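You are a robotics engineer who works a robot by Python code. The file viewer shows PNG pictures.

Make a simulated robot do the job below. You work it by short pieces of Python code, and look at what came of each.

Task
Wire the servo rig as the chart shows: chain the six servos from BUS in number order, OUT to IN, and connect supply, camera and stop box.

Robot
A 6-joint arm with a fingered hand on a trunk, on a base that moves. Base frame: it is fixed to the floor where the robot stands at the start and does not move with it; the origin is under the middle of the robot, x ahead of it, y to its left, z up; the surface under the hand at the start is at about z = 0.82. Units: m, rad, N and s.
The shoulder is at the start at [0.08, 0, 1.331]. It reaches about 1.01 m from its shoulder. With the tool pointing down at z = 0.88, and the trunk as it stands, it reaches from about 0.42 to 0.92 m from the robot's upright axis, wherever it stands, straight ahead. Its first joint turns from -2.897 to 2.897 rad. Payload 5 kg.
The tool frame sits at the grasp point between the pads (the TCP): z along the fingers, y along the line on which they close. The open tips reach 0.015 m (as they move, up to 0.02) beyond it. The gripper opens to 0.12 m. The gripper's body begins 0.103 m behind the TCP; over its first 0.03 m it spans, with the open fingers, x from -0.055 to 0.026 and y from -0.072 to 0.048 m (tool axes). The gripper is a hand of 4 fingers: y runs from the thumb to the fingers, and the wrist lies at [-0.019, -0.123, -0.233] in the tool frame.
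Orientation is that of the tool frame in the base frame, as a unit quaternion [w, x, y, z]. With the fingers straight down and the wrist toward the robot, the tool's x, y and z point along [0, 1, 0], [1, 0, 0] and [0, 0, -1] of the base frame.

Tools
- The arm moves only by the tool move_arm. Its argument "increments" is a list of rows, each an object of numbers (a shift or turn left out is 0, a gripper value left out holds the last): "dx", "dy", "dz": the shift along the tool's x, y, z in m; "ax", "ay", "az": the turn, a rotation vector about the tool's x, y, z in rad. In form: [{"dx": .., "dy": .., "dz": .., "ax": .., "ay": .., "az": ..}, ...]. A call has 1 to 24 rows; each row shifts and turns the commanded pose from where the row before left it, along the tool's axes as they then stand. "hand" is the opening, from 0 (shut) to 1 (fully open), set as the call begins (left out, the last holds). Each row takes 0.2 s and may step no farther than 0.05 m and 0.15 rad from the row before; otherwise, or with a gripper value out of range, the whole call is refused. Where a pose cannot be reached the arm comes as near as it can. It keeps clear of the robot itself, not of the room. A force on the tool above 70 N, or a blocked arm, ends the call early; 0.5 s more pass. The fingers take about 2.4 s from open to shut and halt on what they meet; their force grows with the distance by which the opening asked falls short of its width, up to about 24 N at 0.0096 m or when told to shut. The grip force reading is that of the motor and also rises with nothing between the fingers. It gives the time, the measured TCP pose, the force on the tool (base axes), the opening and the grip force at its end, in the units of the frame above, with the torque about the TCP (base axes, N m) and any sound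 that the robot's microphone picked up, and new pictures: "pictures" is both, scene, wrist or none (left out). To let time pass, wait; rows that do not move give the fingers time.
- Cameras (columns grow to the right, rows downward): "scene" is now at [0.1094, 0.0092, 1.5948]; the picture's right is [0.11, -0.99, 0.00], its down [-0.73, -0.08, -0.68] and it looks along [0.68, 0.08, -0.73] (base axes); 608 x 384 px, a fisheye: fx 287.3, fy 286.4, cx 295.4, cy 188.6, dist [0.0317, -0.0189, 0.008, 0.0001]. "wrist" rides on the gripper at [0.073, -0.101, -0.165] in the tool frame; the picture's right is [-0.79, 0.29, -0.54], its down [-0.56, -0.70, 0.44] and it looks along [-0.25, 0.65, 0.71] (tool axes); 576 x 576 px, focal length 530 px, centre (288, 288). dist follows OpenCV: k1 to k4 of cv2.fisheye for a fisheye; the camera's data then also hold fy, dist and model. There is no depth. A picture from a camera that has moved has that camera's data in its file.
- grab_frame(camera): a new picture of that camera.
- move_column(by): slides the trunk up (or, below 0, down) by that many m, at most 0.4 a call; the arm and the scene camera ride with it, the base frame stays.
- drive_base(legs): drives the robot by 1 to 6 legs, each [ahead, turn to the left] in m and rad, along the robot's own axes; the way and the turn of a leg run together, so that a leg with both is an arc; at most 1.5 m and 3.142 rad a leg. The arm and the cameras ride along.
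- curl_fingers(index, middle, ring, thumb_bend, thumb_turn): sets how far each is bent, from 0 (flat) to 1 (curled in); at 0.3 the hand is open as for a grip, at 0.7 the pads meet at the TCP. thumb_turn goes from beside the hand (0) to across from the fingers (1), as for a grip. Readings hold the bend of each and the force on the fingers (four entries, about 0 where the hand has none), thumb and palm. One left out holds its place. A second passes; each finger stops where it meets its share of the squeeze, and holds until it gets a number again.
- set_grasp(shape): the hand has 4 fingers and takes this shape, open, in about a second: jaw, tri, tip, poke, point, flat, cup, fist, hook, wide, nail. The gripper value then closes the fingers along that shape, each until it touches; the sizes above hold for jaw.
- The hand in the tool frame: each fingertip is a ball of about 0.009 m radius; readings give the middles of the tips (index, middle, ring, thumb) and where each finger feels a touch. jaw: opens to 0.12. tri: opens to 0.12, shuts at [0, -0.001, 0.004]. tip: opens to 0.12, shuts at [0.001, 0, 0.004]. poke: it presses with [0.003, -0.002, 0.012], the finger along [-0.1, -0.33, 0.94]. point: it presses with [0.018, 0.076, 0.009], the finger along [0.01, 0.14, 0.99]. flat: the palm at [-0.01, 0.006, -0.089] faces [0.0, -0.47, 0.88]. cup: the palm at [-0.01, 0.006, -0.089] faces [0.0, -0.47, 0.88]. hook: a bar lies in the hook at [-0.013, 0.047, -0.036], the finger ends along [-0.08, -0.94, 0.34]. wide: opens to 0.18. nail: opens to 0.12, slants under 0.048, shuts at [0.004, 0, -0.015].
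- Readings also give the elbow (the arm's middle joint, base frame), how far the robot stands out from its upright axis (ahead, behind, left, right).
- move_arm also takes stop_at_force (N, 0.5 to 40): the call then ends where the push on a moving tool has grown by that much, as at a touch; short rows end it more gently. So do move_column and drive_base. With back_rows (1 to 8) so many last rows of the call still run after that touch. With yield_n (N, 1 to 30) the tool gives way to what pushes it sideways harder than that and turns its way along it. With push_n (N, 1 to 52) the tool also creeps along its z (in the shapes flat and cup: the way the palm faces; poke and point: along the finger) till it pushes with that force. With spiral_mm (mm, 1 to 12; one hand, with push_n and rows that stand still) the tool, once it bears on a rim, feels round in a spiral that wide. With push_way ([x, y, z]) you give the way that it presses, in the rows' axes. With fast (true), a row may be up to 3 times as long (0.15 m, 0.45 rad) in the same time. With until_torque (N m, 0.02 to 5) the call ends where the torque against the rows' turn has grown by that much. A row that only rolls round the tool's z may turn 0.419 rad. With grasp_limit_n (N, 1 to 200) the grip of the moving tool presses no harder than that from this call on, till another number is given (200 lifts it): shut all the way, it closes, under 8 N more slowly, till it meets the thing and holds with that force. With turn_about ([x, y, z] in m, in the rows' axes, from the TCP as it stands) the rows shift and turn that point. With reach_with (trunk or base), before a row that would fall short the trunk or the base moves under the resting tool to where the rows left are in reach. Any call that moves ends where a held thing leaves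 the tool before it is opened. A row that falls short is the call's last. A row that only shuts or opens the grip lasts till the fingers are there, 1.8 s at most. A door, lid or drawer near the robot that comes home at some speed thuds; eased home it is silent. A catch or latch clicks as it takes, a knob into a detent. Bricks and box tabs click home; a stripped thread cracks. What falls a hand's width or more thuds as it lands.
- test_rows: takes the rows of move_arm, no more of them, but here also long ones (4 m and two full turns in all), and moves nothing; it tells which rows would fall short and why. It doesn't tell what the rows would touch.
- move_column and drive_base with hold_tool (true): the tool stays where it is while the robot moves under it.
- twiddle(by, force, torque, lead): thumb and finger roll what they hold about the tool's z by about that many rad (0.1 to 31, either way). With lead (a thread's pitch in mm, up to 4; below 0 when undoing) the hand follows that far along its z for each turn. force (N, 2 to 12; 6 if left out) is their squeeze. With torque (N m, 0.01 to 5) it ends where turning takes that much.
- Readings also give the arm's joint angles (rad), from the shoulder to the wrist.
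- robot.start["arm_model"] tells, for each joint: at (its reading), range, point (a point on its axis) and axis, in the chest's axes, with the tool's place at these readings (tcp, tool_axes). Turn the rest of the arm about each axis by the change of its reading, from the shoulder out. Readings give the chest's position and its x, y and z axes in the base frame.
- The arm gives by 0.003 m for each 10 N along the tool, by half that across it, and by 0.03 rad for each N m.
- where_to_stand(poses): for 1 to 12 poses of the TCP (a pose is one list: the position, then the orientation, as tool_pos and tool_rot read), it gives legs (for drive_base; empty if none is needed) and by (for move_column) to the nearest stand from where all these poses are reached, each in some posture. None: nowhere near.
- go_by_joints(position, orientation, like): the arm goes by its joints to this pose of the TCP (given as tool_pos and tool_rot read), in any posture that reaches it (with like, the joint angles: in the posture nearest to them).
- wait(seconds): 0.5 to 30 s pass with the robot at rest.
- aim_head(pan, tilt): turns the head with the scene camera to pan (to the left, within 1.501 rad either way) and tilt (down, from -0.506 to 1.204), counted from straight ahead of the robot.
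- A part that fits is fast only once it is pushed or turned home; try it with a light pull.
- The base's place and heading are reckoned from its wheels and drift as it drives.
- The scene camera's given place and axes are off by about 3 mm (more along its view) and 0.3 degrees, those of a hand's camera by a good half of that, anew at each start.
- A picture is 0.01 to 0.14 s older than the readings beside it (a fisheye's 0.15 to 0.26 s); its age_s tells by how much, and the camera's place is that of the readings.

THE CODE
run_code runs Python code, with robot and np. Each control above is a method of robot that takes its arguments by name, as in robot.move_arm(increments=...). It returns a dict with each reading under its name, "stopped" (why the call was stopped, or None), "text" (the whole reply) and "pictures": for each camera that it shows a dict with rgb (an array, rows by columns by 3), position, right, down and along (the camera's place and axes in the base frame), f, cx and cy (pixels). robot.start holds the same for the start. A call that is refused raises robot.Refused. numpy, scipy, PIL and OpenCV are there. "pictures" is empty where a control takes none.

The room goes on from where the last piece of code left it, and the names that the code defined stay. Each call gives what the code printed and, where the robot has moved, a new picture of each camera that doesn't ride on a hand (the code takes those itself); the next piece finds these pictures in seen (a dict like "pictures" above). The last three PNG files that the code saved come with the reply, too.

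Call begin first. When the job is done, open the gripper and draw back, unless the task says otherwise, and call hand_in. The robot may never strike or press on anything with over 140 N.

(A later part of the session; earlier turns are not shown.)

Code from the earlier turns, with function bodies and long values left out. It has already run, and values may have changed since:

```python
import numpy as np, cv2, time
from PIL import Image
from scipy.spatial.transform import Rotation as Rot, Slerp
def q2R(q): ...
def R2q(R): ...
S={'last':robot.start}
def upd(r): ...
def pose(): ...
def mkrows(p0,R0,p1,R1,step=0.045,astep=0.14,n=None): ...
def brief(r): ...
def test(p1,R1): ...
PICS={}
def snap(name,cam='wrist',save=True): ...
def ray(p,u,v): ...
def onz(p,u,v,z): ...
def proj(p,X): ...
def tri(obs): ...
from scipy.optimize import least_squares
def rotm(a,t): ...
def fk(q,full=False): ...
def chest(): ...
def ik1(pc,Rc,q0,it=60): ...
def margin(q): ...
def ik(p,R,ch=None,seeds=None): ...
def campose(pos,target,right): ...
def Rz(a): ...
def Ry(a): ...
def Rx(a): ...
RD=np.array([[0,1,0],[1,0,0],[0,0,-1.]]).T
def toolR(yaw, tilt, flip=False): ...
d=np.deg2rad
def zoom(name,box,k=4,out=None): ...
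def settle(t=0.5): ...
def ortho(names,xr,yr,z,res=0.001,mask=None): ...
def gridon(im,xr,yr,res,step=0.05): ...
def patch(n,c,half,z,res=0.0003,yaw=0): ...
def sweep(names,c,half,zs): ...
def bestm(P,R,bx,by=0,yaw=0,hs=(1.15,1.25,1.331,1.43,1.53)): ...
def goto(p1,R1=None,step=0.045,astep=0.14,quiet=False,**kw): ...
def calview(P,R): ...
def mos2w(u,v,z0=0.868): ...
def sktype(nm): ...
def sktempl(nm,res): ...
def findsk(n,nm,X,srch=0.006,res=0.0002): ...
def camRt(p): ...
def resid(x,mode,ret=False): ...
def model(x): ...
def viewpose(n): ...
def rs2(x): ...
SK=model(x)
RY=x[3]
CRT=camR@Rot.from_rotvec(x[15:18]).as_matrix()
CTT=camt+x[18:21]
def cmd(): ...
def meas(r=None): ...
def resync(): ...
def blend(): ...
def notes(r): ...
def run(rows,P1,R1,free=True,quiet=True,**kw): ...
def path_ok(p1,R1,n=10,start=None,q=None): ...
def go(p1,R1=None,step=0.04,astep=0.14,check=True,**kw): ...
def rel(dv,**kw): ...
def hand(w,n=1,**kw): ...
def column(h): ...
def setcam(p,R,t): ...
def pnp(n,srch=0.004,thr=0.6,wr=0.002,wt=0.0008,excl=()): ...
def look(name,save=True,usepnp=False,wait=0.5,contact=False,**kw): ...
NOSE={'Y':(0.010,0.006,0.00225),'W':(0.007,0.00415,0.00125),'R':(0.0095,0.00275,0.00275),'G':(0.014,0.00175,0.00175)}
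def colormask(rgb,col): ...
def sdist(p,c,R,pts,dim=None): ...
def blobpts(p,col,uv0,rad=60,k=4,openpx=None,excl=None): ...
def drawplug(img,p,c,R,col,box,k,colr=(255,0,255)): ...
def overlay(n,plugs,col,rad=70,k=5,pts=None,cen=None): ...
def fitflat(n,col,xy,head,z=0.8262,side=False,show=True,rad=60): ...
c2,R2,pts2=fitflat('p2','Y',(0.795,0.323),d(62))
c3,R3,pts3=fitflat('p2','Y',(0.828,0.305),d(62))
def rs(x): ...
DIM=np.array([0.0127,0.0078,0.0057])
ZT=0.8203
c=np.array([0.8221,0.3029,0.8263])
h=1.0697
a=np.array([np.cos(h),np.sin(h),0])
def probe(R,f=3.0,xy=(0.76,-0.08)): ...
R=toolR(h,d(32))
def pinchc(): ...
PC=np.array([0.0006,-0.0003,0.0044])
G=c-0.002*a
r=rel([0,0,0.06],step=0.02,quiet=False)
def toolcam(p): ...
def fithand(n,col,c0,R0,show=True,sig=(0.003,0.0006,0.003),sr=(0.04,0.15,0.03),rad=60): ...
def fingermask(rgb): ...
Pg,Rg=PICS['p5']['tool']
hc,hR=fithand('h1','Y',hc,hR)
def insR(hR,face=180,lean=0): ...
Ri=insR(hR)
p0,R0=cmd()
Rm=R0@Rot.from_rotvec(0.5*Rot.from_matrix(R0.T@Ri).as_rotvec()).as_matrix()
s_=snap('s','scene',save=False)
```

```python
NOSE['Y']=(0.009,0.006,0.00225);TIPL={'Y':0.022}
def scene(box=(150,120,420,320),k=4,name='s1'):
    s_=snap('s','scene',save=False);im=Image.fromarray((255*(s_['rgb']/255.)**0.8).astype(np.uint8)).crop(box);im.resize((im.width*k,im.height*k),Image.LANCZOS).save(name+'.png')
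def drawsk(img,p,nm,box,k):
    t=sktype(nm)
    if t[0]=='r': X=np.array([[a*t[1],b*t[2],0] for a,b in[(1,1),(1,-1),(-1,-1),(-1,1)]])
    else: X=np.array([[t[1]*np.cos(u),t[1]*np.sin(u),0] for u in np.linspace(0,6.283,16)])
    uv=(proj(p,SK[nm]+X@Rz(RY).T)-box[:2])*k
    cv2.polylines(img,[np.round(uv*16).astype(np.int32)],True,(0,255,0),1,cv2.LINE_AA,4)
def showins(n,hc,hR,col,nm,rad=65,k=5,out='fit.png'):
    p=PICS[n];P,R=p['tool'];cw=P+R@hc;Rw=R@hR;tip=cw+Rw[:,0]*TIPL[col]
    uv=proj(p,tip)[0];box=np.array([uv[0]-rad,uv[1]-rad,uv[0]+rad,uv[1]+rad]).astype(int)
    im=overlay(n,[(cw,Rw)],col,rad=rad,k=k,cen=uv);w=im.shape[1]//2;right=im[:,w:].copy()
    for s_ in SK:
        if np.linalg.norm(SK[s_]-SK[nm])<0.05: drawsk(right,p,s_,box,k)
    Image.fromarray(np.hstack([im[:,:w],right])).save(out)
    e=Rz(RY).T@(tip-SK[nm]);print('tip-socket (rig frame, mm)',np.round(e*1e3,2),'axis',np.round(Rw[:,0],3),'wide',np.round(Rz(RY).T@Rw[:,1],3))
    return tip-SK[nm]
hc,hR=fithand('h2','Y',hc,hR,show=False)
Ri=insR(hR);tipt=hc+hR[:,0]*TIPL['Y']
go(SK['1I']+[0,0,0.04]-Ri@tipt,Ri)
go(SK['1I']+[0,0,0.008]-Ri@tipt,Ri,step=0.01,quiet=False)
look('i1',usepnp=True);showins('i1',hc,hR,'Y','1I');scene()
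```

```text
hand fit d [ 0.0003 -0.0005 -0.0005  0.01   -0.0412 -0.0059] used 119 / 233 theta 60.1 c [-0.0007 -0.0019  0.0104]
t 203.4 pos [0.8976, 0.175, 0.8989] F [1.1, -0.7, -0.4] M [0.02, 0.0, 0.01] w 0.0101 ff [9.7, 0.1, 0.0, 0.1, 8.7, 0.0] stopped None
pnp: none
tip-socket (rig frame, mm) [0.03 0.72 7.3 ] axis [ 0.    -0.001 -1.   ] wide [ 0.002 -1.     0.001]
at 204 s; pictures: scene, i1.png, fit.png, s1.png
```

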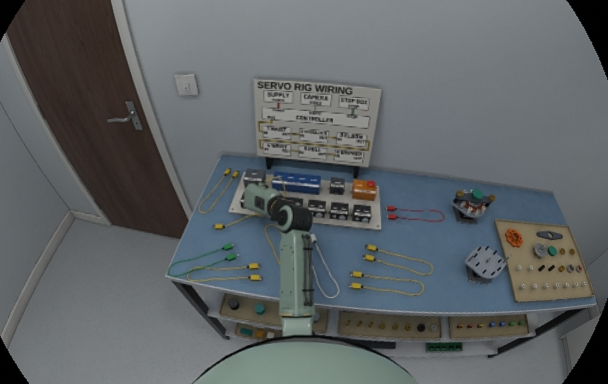

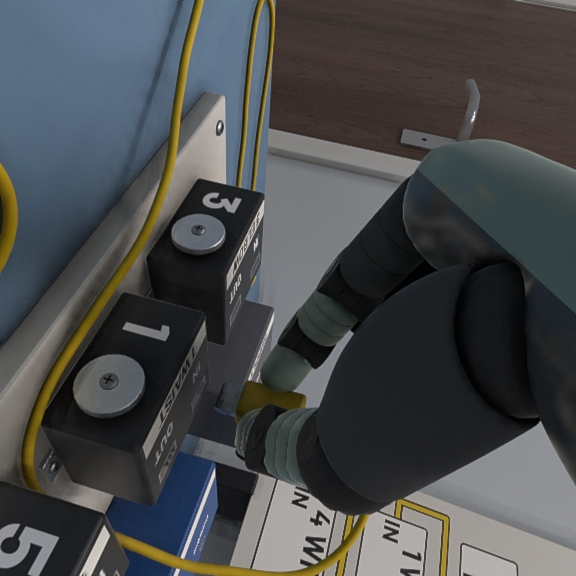

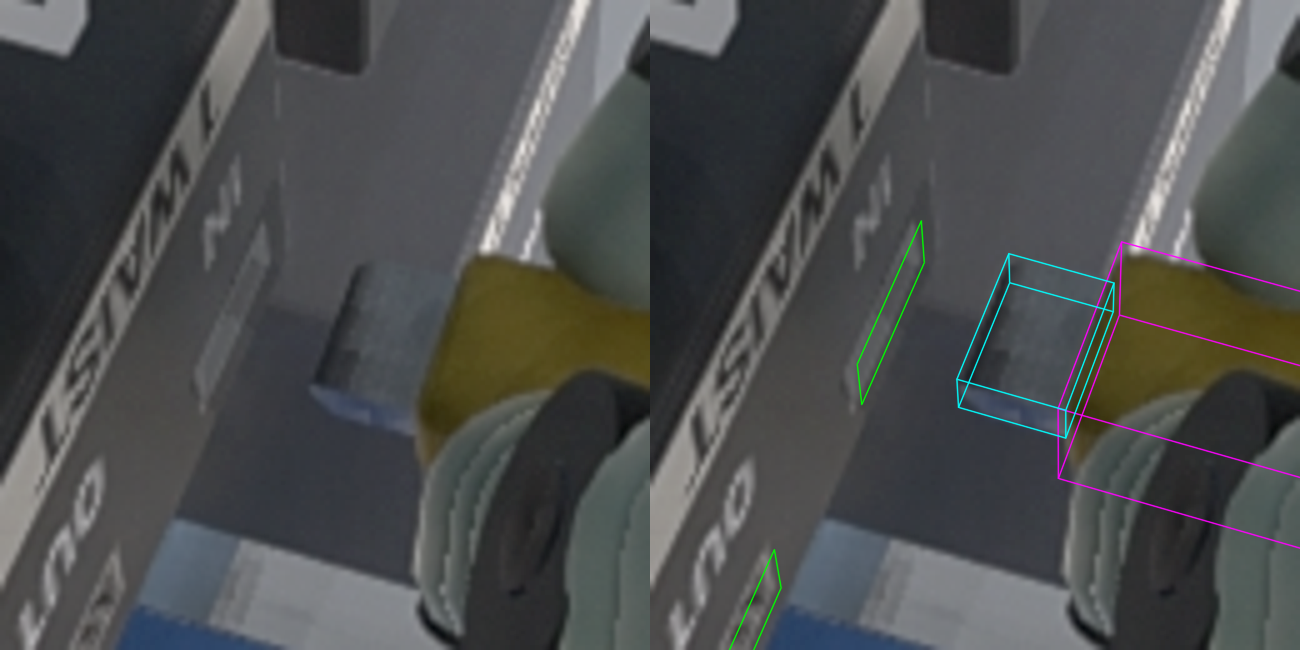

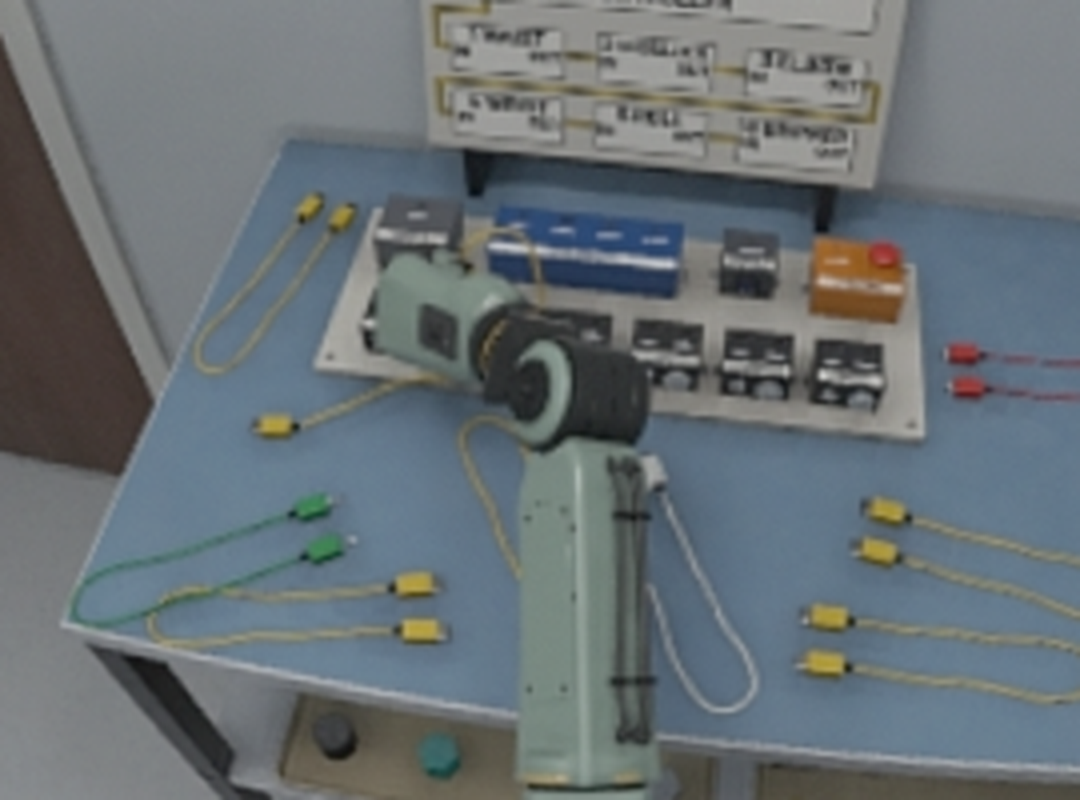

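```python
def tipnow(): 
    P,R=meas();return P+R@tipt
def rep(nm,r):
    print('tip',np.round(Rz(RY).T@(tipnow()-SK[nm])*1e3,1),'F',r['contact_force'],r.get('mean force'),'ff',r['finger forces'],'w',r['gripper_width'],'stop',bool(r['stopped']))
r=go(SK['1I']+[0,0,-0.008]-Ri@tipt,Ri,step=0.001,stop_at_force=4);rep('1I',r)
look('i2',contact=True,save=False);showins('i2',hc,hR,'Y','1I');
```

```text
t 206.8 pos [0.897, 0.1755, 0.8901] F [-0.1, -0.6, 0.1] M [0.03, -0.01, 0.01] w 0.0088 ff [0.0, 0.0, 0.1, 0.0, 0.0, 0.0] stopped stopped in row 12: the force on the tool changed by as much as was asked; the commanded pose now lies on the row's line, as far along as the tool got
tip [-0.1  1.7 -2.7] F [-0.1, -0.6, 0.1] None ff [0.0, 0.0, 0.1, 0.0, 0.0, 0.0] w 0.0088 stop True
tip-socket (rig frame, mm) [ 0.67  1.56 -1.92] axis [ 0.001 -0.003 -1.   ] wide [ 0.004 -1.     0.002]
at 208 s; pictures: scene, fit.png
```

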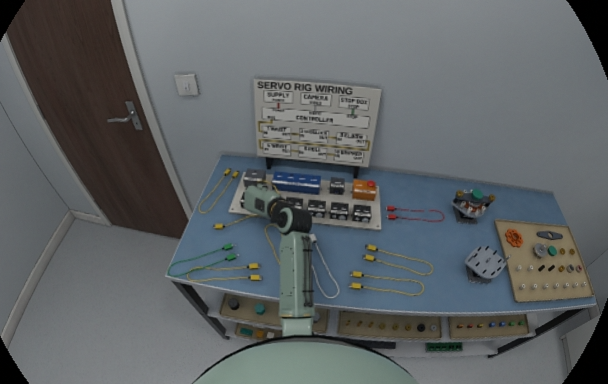

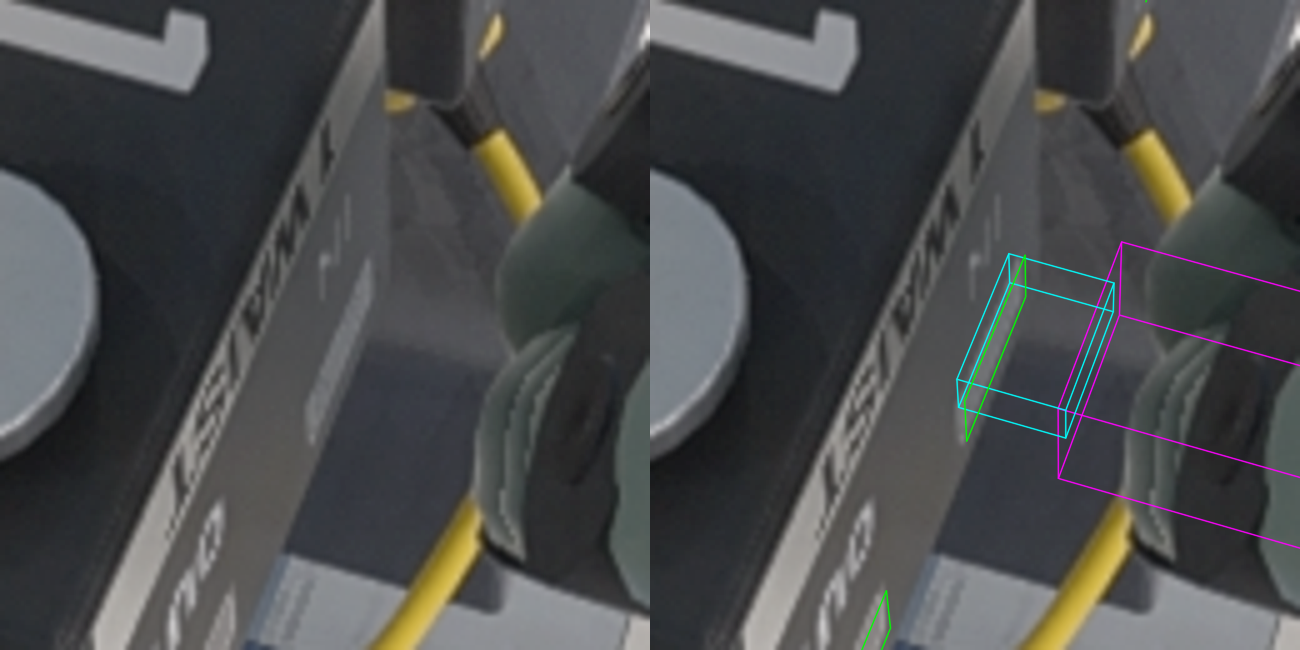

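```python
print(S['last']['text'])
hand(0.022,3)
rel([-0.02,0,0.06])
go([0.85,0.15,1.0],toolR(0,d(25),True))
look('v1',usepnp=True)
go([0.88,0.13,0.98],RD)
look('v2',usepnp=True);scene()
```

```text
time: 207.5
tool_pos: [0.8973, 0.1756, 0.8905]
tool_rot: [0.501, 0.025, 0.865, 0.001]
contact_force: [-0.4, -1.1, 0.2]
mean force: [0.31, -0.38, -0.18]
moment: [0.0, 0.0, -0.01]
gripper_width: 0.0
gripper_force: 19.4
shape: tip
bend: [0.67, 0.93, 0.95, 0.7, 1.0]
finger forces: [0.0, 0.1, 0.0, 0.1, 0.1, 0.0]
fingertips: [[0.0032, 0.0064, 0.0038], [-0.0108, -0.0051, -0.0557], [-0.0329, -0.0085, -0.0655], [0.0006, -0.0107, 0.0037]]
joint angles: [-0.133, 0.204, 0.0, 1.717, 0.66, -0.92, -1.888]
elbow: [0.3703, 0.0171, 0.9402]
trunk travel left (down, up): [-0.61, 0.23]
robot x, y, heading: [0.1746, 0.0013, -0.008]
stands out: [0.745, 0.296, 0.338, 0.338]
chest position: [0.1701, -0.0013, 1.331]
chest axes: [[1.0, -0.0052, -0.0001], [0.0052, 1.0, 0.0], [0.0001, 0.0, 1.0]]
head pan, tilt: [0.115, 0.82]
pnp ['3I', '3O', '1I', '1O'] 0.11 [ 0.0019 -0.0001 -0.001  -0.0001  0.0002  0.0005]
pnp ['3O', '1I', '1O', 'SP', 'CP'] 0.08 [ 0.0002 -0.0002 -0.0004  0.     -0.0003 -0.0001]
at 216 s; pictures: scene, v1.png, v2.png, s1.png
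```

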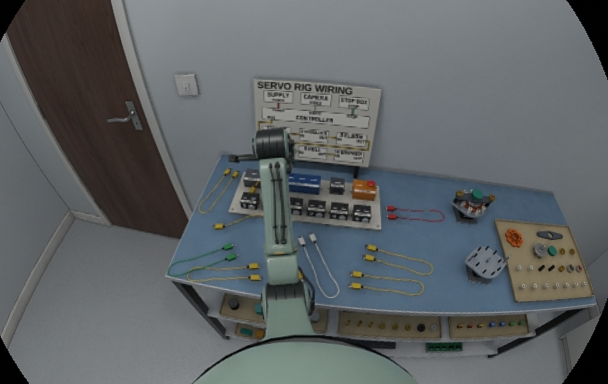

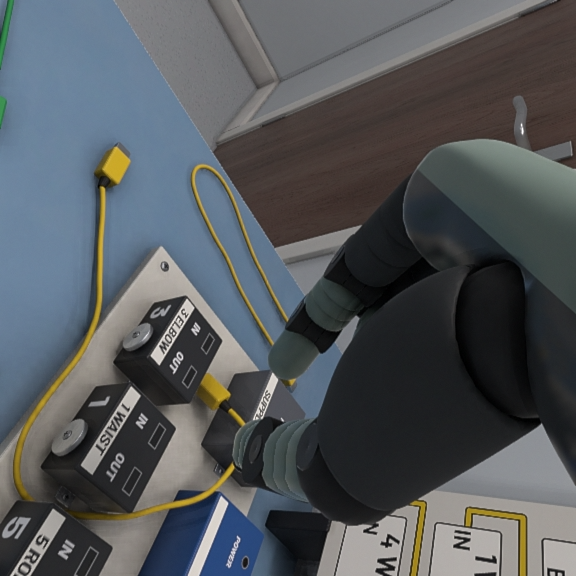

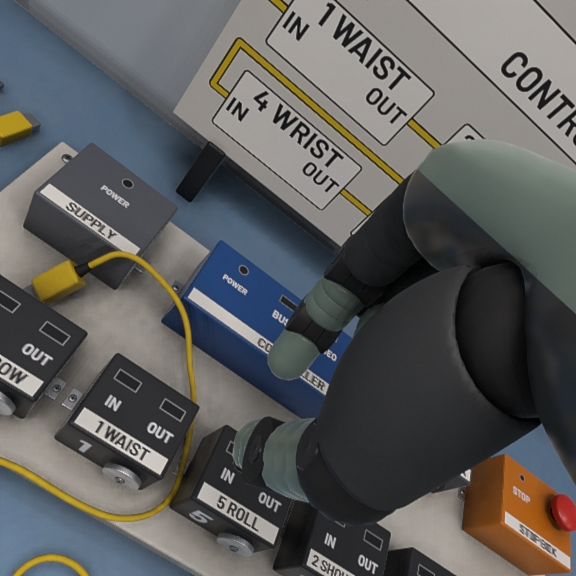

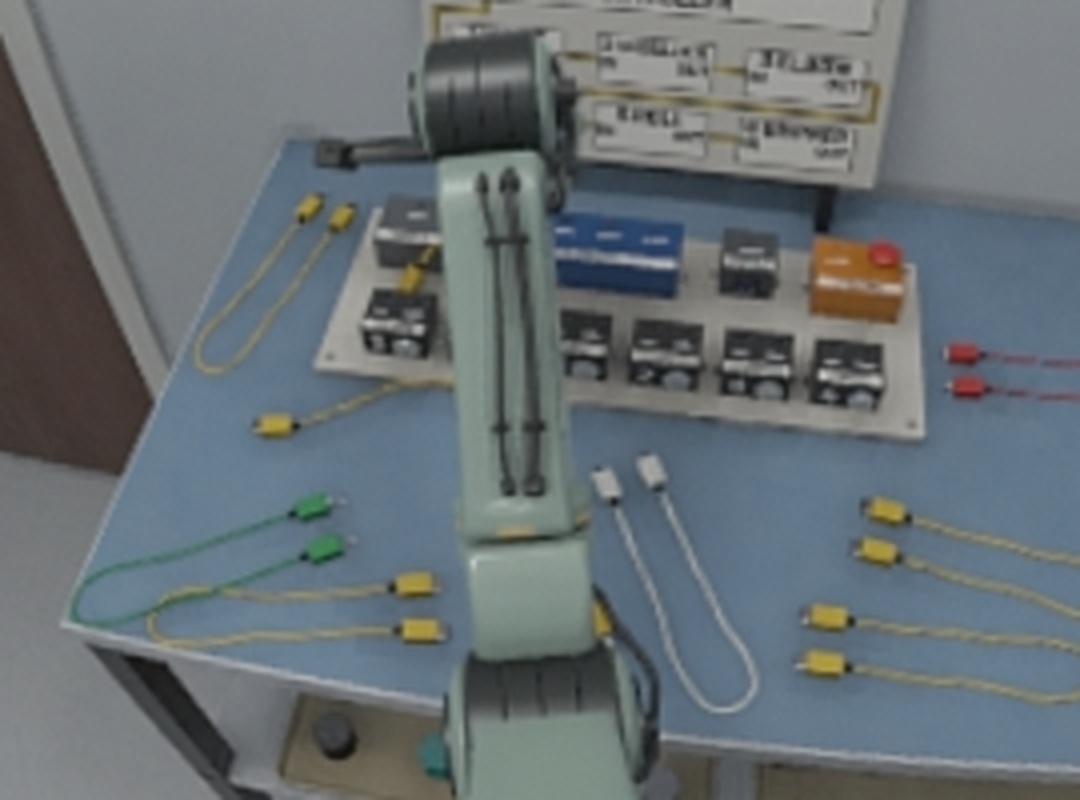

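```python
def frame(ax,up=(0,0,1.)):
    x=np.array(ax,float);x/=np.linalg.norm(x);z=np.array(up,float);z=z-x*(z@x);z/=np.linalg.norm(z);return np.stack([x,np.cross(z,x),z],1)
def fit6(obs,col,axis=None,c0=None,show=True,rolls=(0,45,90,135),out='fit.png',rad=45,k=4):
    # obs: list of (name,u,v) near the body centre; axis: rough nose direction
    data=[];cs=[]
    if c0 is None: c0,_=tri([o[:3] for o in obs])
    for o in obs:
        n=o[0];p=PICS[n];uv=np.array(o[1:3],float) if len(o)>1 else proj(p,c0)[0]
        b=blobpts(p,col,uv,openpx=0.0055*530/np.linalg.norm(c0-p['position']))
        if b is None: print('no blob',n);continue
        data.append((n,b[0]));cs.append((n,*b[1]))
    c0,e=tri(cs);res=[]
    for ro in rolls:
        R0=frame(axis,(0,0,1.) if abs(axis[2])<0.95*np.linalg.norm(axis) else (-1.,0,0))@Rx(d(ro));x=np.zeros(6+2*len(data))
        def rs(x,fs):
            R=R0@Rot.from_rotvec(x[3:6]).as_matrix();o=[]
            for i,(n,pts) in enumerate(data):
                e=sdist(PICS[n],c0+x[:3],R,pts+x[6+2*i:8+2*i])/fs
                o.append(np.where(e<0,-np.sqrt(np.log1p(e**2)),np.sqrt(2*(np.sqrt(1+e**2)-1))))
            return np.r_[np.concatenate(o),x[6:]/0.5]
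        for fs in (2,0.5):
            s_=least_squares(rs,x,args=(fs,),x_scale=[1e-3]*3+[0.05]*3+[1]*(2*len(data)),max_nfev=40);x=s_.x
        res.append((s_.cost,c0+x[:3],R0@Rot.from_rotvec(x[3:6]).as_matrix()))
    res.sort(key=lambda t:t[0]);cost,c,R=res[0]
    if R[2,2]<0: R=R@Rx(np.pi)
    print('fit6 c',c,'head',round(np.rad2deg(np.arctan2(R[1,0],R[0,0])),1),'pitch',round(np.rad2deg(np.arcsin(R[2,0])),1),'roll',round(np.rad2deg(np.arctan2(R[2,1],R[2,2])),1),'costs',[round(t[0]) for t in res])
    if show: Image.fromarray(np.vstack([overlay(n,[(c,R)],col,rad=rad,k=k) for n,_ in data])).save(out)
    return c,R
go([0.93,0.19,0.95],toolR(0,d(10),True));look('v3',usepnp=True)
go([0.78,0.25,0.90],RD);look('v4',usepnp=True)
go([0.76,0.25,0.88],toolR(d(80),d(25)));look('v5',usepnp=True)
```

```text
pnp ['3I', '3O', '1I', '1O'] 0.07 [ 0.0003 -0.0001  0.0001  0.0004  0.0003  0.0004]
pnp ['3I', 'SP'] 0.03 [-0.     -0.0002  0.0007  0.0001 -0.      0.0002]
pnp ['3I', 'SP', 'CP'] 0.11 [-0.0009  0.0011  0.0017  0.0003 -0.0007 -0.0001]
at 224 s; pictures: scene, v3.png, v4.png, v5.png
```

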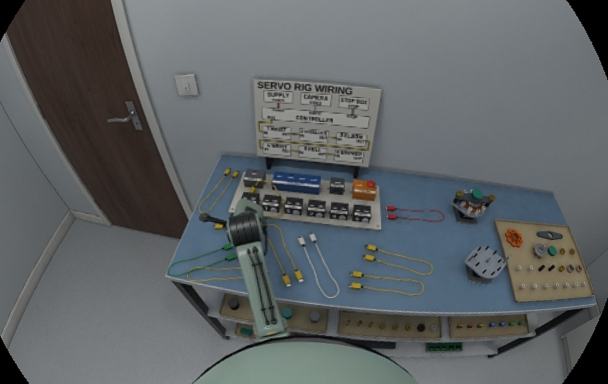

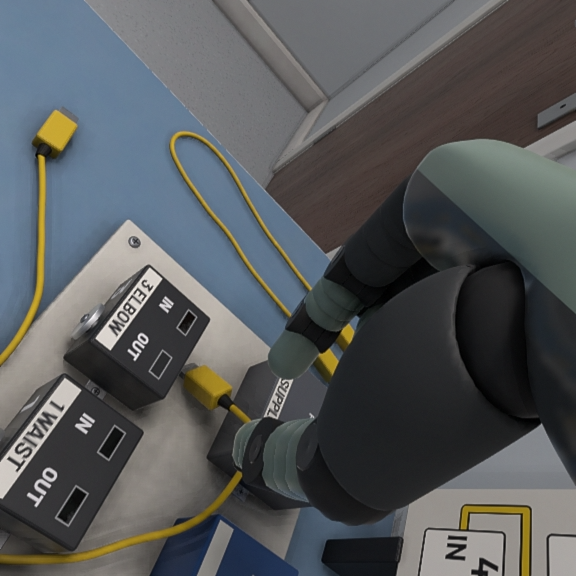

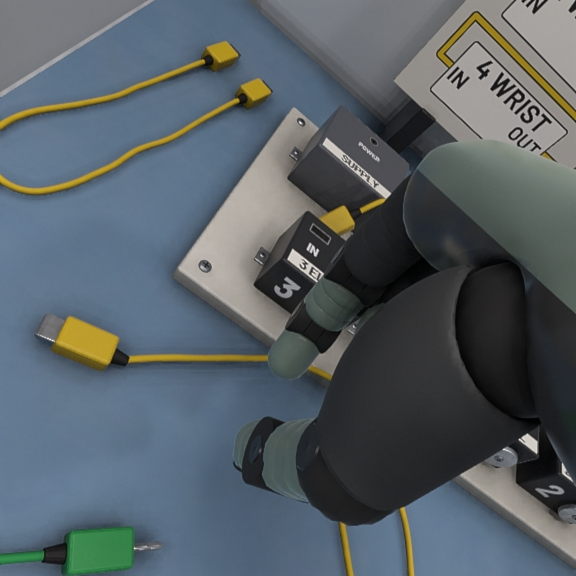

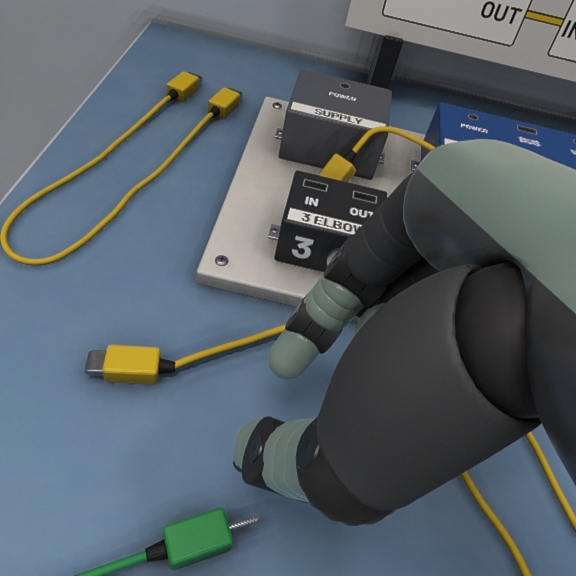

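```python
cB,RB=fit6([('v3',55,133),('v4',85,342),('v5',131,364)],'Y',(-0.3,1,0),out='z1.png')
cA,RA=fit6([('v1',213,391),('v2',57,282),('v3',208,385)],'Y',(-0.5,0.5,-0.6),out='z2.png')
print(RA)
```

```text
fit6 c [0.7921 0.3217 0.8274] head 99.9 pitch 1.0 roll 6.6 costs [256, 256, 409, 409]
fit6 c [0.9438 0.2328 0.8517] head 143.2 pitch -42.0 roll -1.1 costs [252, 384, 530, 1877]
[[-0.5951 -0.5885 -0.5473]
 [ 0.4448 -0.8083  0.3856]
 [-0.6693 -0.014   0.7428]]
at 224 s; pictures: z1.png, z2.png
```

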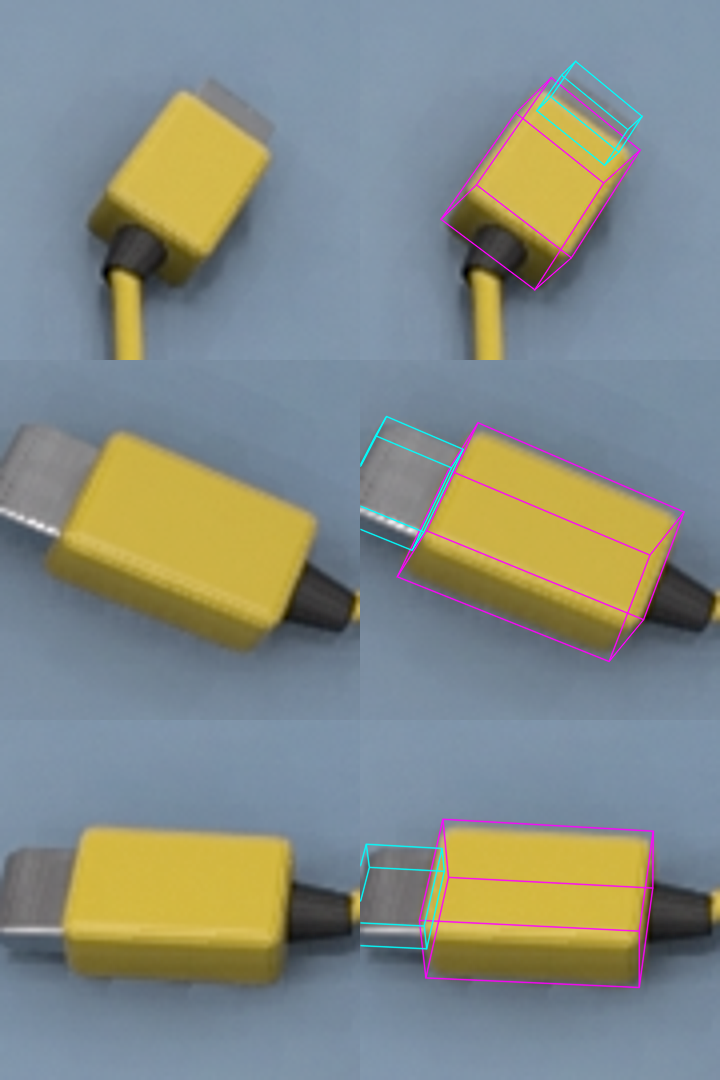

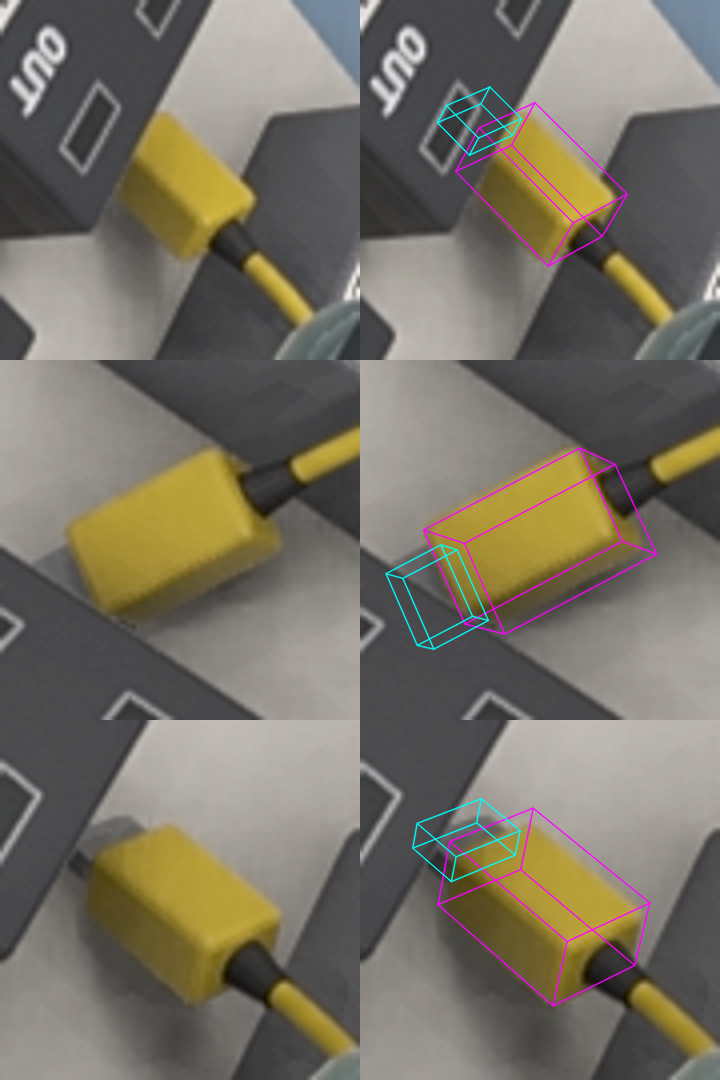

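```python
def gripR(Rp,theta,flip=False):
    # pinch across plug y; nose leans toward tool +x by theta (flip: toward -x)
    n=Rp[:,0];u=Rp[:,2]
    z=np.cos(theta)*n-np.sin(theta)*u;x=np.sin(theta)*n+np.cos(theta)*u
    if flip: x=-x
    return np.stack([x,np.cross(z,x),z],1)
PC=np.array([0.0012,-0.0012,0.0044])
R=gripR(RA,d(48));print(R)
G=cA-0.004*RA[:,0]
rel([0,0,0.08])
go(G+[0,0,0.1]-R@PC,R)
hand(0.024,3)
go(G+[0,0,0.035]-R@PC,R)
look('g1',usepnp=True)
Image.fromarray(overlay('g1',[(cA,RA)],'Y',rad=100,k=3)).save('fit.png')
```

```text
[[-0.8084  0.5885  0.0085]
 [ 0.5886  0.8083  0.0111]
 [-0.0004  0.014  -0.9999]]
pnp ['3I', '3O'] 0.08 [ 0.0002  0.0001 -0.0001 -0.0006  0.0001  0.0003]
at 229 s; pictures: scene, g1.png, fit.png
```

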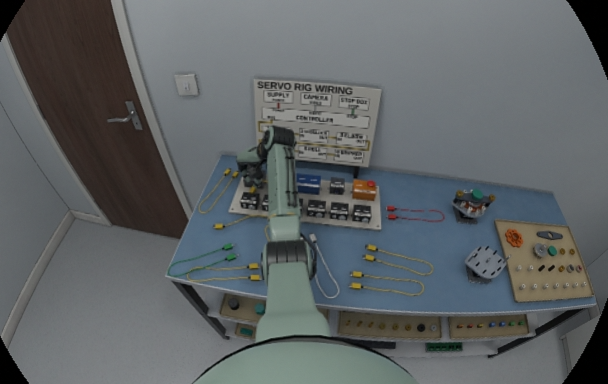

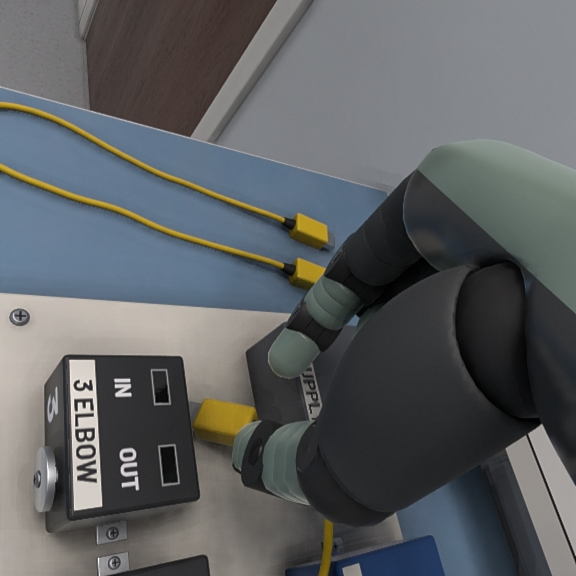

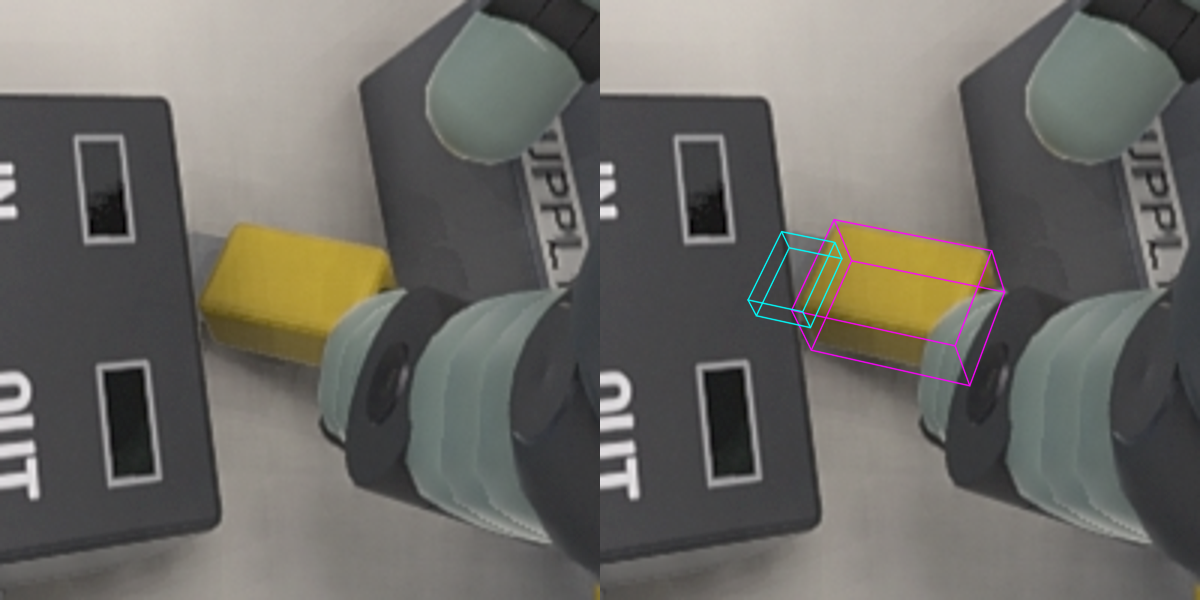

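```python
def sync_to(n):
    P,R=PICS[n]['tool'];S['cmd']=(P.copy(),R.copy());S['n']=6
sync_to('g1')
r=go(G-R@PC,R,step=0.004,stop_at_force=3,quiet=False);print(r.get('touch'))
look('g2',usepnp=True,save=False)
Image.fromarray(overlay('g2',[(cA,RA)],'Y',rad=70,k=4)).save('z1.png')
if not r['stopped']:
    r=hand(0,4);brief(r);print(r['fingertips'],r.get('touch'))
    look('g3',usepnp=True,save=False)
    Pg,Rg=PICS['g3']['tool'];hc=Rg.T@(cA-Pg);hR=Rg.T@RA;print(hc)
    hc,hR=fithand('g3','Y',hc,hR,sig=(0.003,0.0015,0.003))
```

```text
t 231.8 pos [0.9475, 0.2314, 0.8591] F [-3.6, 0.9, 0.0] M [-0.02, -0.04, 0.06] w 0.0234 ff [3.3, 0.0, 0.0, 0.0, 0.0, 0.1] stopped stopped in row 9: the force on the tool changed by as much as was asked; the commanded pose now lies on the row's line, as far along as the tool got
[[-0.0061, 0.0358, -0.0141], None, None, None]
pnp ['3I'] 0.01 [ 0.     -0.      0.0001  0.0001 -0.0005 -0.0001]
at 232 s; pictures: scene, z1.png
```

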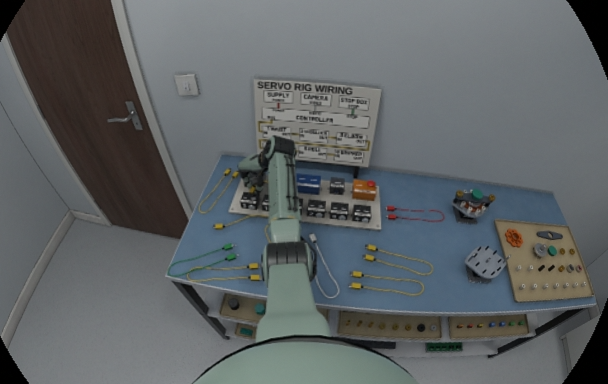

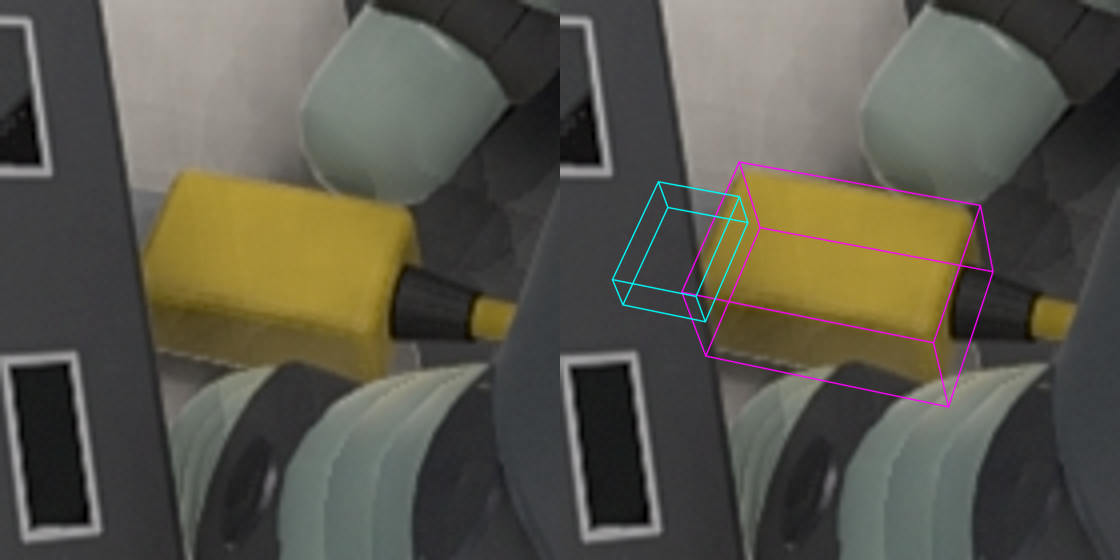

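```python
r=hand(0,4);brief(r);print(r['fingertips'],r.get('touch'))
look('g3',usepnp=True,save=False)
Pg,Rg=PICS['g3']['tool'];hc=Rg.T@(cA-Pg);hR=Rg.T@RA;print(hc)
r=rel([0.003,0,0.016],step=0.008);r=rel([0,0,0.05],step=0.02,quiet=False);print(r['fingertips'],r.get('touch'))
look('h1',save=False)
def touchmid():
    t=S['last'].get('touch');return (np.array(t[0])+np.array(t[3]))/2
hc=hc+hR[:,1]*((touchmid()-hc)@hR[:,1])
hc,hR=fithand('h1','Y',hc,hR)
print('pinch in plug frame',hR.T@(pinchc()-hc))
```

```text
t 234.1 pos [0.9504, 0.2306, 0.8593] F [-0.8, 0.2, -0.5] M [0.0, -0.02, 0.0] w 0.0114 ff [22.3, 0.0, 0.0, 0.0, 22.3, 0.0] stopped None
[[0.005, 0.0138, 0.0047], [-0.0109, -0.0043, -0.0685], [-0.0328, -0.0075, -0.0762], [-0.0003, -0.0146, 0.0028]] [[0.0037, 0.0079, 0.0043], None, None, [0.0002, -0.0078, 0.0035]]
pnp ['3I', '3O'] 0.03 [ 0.0001 -0.     -0.0002  0.0005 -0.0002 -0.0001]
[ 0.0064 -0.002   0.0072]
t 236.8 pos [0.9525, 0.23, 0.925] F [-0.6, -0.1, 0.0] M [0.02, -0.02, 0.0] w 0.0118 ff [21.9, 0.0, 0.0, 0.0, 21.9, 0.0] stopped None
[[0.0014, 0.0133, 0.0052], [-0.011, -0.0026, -0.0701], [-0.0337, -0.0047, -0.078], [0.0032, -0.0156, 0.0028]] [[0.0019, 0.0078, 0.004], None, None, [0.002, -0.008, 0.003]]
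hand fit d [ 0.0025  0.0023  0.0011  0.0205 -0.0743  0.0289] used 160 / 254 theta 52.3 c [ 0.009  -0.0023  0.008 ]
pinch in plug frame [-0.0073 -0.001  -0.0001]
at 238 s; pictures: scene, fit.png
```

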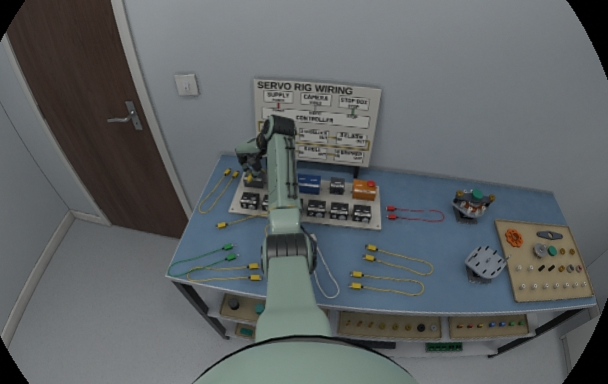

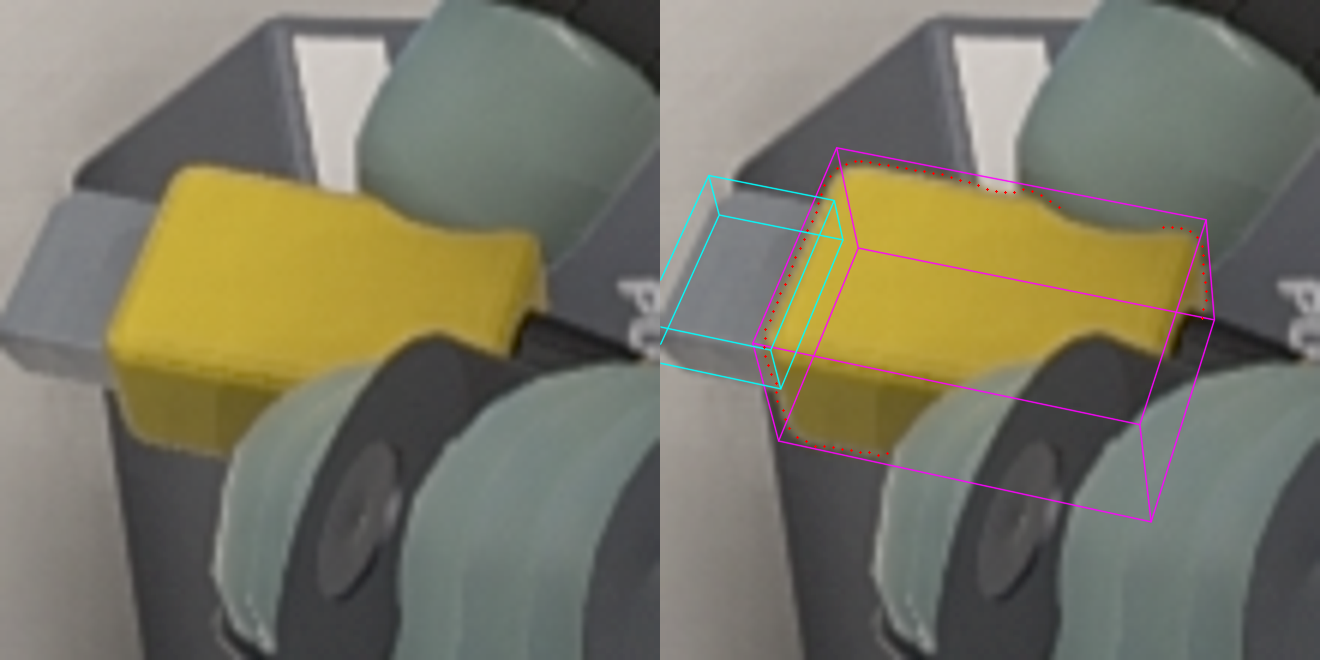

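```python
from scipy.ndimage import map_coordinates, gaussian_filter1d
def chroma(rgb,col):
    f=rgb.astype(np.float32);r,g,b=f[...,0],f[...,1],f[...,2]
    return {'Y':(r+g)/2-b,'R':r-(g+b)/2,'G':g-(r+b)/2,'W':r}[col]
_blob0=blobpts
def blobpts(p,col,uv0,rad=60,k=4,openpx=None):
    o=_blob0(p,col,uv0,rad,k,openpx)
    if o is None: return None
    pts,cen=o;sm=gaussian_filter1d(pts,2.5,axis=0,mode='wrap');t=np.roll(sm,-1,0)-np.roll(sm,1,0);t/=np.linalg.norm(t,axis=1)[:,None]+1e-9
    n=np.stack([t[:,1],-t[:,0]],1)
    if ((sm-cen)*n).sum()<0: n=-n
    C=chroma(p['rgb'],col);ss=np.arange(-3,3.01,0.25)
    Q=sm[:,None]+ss[None,:,None]*n[:,None]
    V=map_coordinates(C,[Q[...,1]-0.5,Q[...,0]-0.5],order=1,mode='nearest');V=gaussian_filter1d(V,1.0,axis=0,mode='wrap')
    out=[]
    for i in range(len(sm)):
        vi=V[i,1:5].mean();vo=V[i,-4:].mean()
        if vi-vo<12: continue
        w=np.clip((V[i,3:-2]-vo)/(vi-vo),0,1).sum()*0.25+ss[3]-0.125
        out.append(pts[i]+n[i]*((sm[i]-pts[i])@n[i]+w))
    return np.array(out),cen
data=[]
for n in ('p2','p3','p4'):
    for j,c_ in enumerate((c2,c3)):
        pts,cen=blobpts(PICS[n],'Y',proj(PICS[n],c_)[0]);data.append((n,j,pts))
def rs(x): return np.concatenate([sdist(PICS[n],np.r_[x[3*j:3*j+2],x[6]],Rz(x[3*j+2]),pts+(x[10:12] if n=='p4' else 0),x[7:10]) for n,j,pts in data]+[x[10:12]*0.5])
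for RR in (0.0012,0.0016,0.002):
    s_=least_squares(rs,np.r_[c2[:2],d(61),c3[:2],d(61),0.826,DIM,0,0],loss='cauchy',f_scale=0.3,x_scale=[1e-3]*10+[1,1]);print(RR,s_.x*1000,s_.cost,np.median(np.abs(s_.fun)))
```

```text
0.0012 [ 788.688   320.9129 1074.1004  822.085   302.9188 1069.4456  826.1736   12.4349    7.6918    5.7954  666.6308 -495.5315] 54.19750005927063 0.1595242790281608
0.0016 [ 788.6371  320.8826 1073.8435  822.0321  302.9081 1069.7021  826.2441   12.5489    7.7922    5.9166  682.7323 -570.539 ] 53.98948011184837 0.16657418539524294
0.002 [ 788.5843  320.8572 1073.0672  821.9814  302.8942 1069.9584  826.3089   12.6677    7.9011    6.0312  714.4068 -627.2019] 55.58917281433284 0.18592303680374922
at 238 s; pictures: none, as the robot has not moved
```

```python
DIM=np.array([0.01255,0.0078,0.0059]);RR=0.0016;TIPL['Y']=0.0215
def fithand(n,col,c0,R0,show=True,sig=0.003,sy=0.0004,sr=(0.04,0.15,0.03),rad=60,wide=1,out='fit.png'):
    q=toolcam(PICS[n]);PICS['_h']=q
    pts,cen=blobpts(q,col,proj(q,c0)[0],rad=rad,openpx=9)
    r=q['r'];t=r.get('touch');ft=np.array(r['fingertips']);mid=(ft[0]+ft[3])/2
    if t and t[0] and t[3]: mid=0.35*mid+0.65*(np.array(t[0])+np.array(t[3]))/2
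    def ps(x): return c0+R0@x[:3],R0@Rot.from_rotvec(x[3:]).as_matrix()
    def rs(x,use):
        cc,Rr=ps(x);e=sdist(q,cc,Rr,pts)/0.3
        e=np.where(e<0,-np.sqrt(np.log1p(e**2))*use,np.sqrt(np.log1p(e**2)+0.1*np.abs(e)))
        return np.r_[e*0.35,x[:3]/sig,x[3:]/sr,(mid-cc)@Rr[:,wide]/sy]
    x=np.zeros(6);x[wide]=(mid-c0)@R0[:,wide]
    for thr in (6,3,1.5,1.0):
        use=(sdist(q,*ps(x),pts)>-thr).astype(float)
        s_=least_squares(rs,x,args=(use,),x_scale=[1e-3]*3+[0.03]*3);x=s_.x
    cc,RR_=ps(x);print('hand fit d',np.round(x,4),'used',int(use.sum()),'/',len(use),'theta',round(np.rad2deg(np.arctan2(RR_[0,0],RR_[2,0])),1),'pinch in plug',np.round(RR_.T@(mid-cc)*1e3,1))
    if show: Image.fromarray(overlay('_h',[(cc,RR_)],col,pts=pts[use>0],rad=60,k=5)).save(out)
    return cc,RR_
hc,hR=fithand('h1','Y',hc,hR,show=False)
Ri=insR(hR);tipt=hc+hR[:,0]*TIPL['Y']
go(SK['1I']+[0.01,0.02,0.055]-Ri@tipt,Ri,astep=0.1)
look('h2',usepnp=True,save=False);hc,hR=fithand('h2','Y',hc,hR,out='z1.png')
Ri=insR(hR);tipt=hc+hR[:,0]*TIPL['Y']
go(SK['1I']+[0,0,0.02]-Ri@tipt,Ri)
go(SK['1I']+[0,0,0.005]-Ri@tipt,Ri,step=0.01,quiet=False)
look('i1',usepnp=True);showins('i1',hc,hR,'Y','1I');
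```

```text
hand fit d [ 0.0007 -0.0013 -0.0023  0.015   0.0156  0.0018] used 154 / 254 theta 51.4 pinch in plug [-8.4 -0.4  2. ]
pnp ['3I', '3O', '1I', 'SP'] 0.05 [-0.0001  0.0006 -0.0006  0.0004  0.0002  0.0002]
hand fit d [ 0.0003 -0.0005 -0.0015 -0.0254 -0.0017 -0.0116] used 150 / 249 theta 51.5 pinch in plug [-8.2  0.   3.6]
t 242.4 pos [0.9034, 0.1728, 0.9058] F [-0.5, 0.4, 0.0] M [-0.02, 0.02, 0.0] w 0.0119 ff [22.9, 0.1, 0.0, 0.0, 22.7, 0.1] stopped None
pnp ['3I', '3O', '1O', 'CP'] 0.07 [0.0014 0.0005 0.0007 0.0004 0.0007 0.0004]
tip-socket (rig frame, mm) [0.51 1.22 4.88] axis [-0.003  0.002 -1.   ] wide [-0.    -1.    -0.002]
at 243 s; pictures: scene, z1.png, i1.png, fit.png
```

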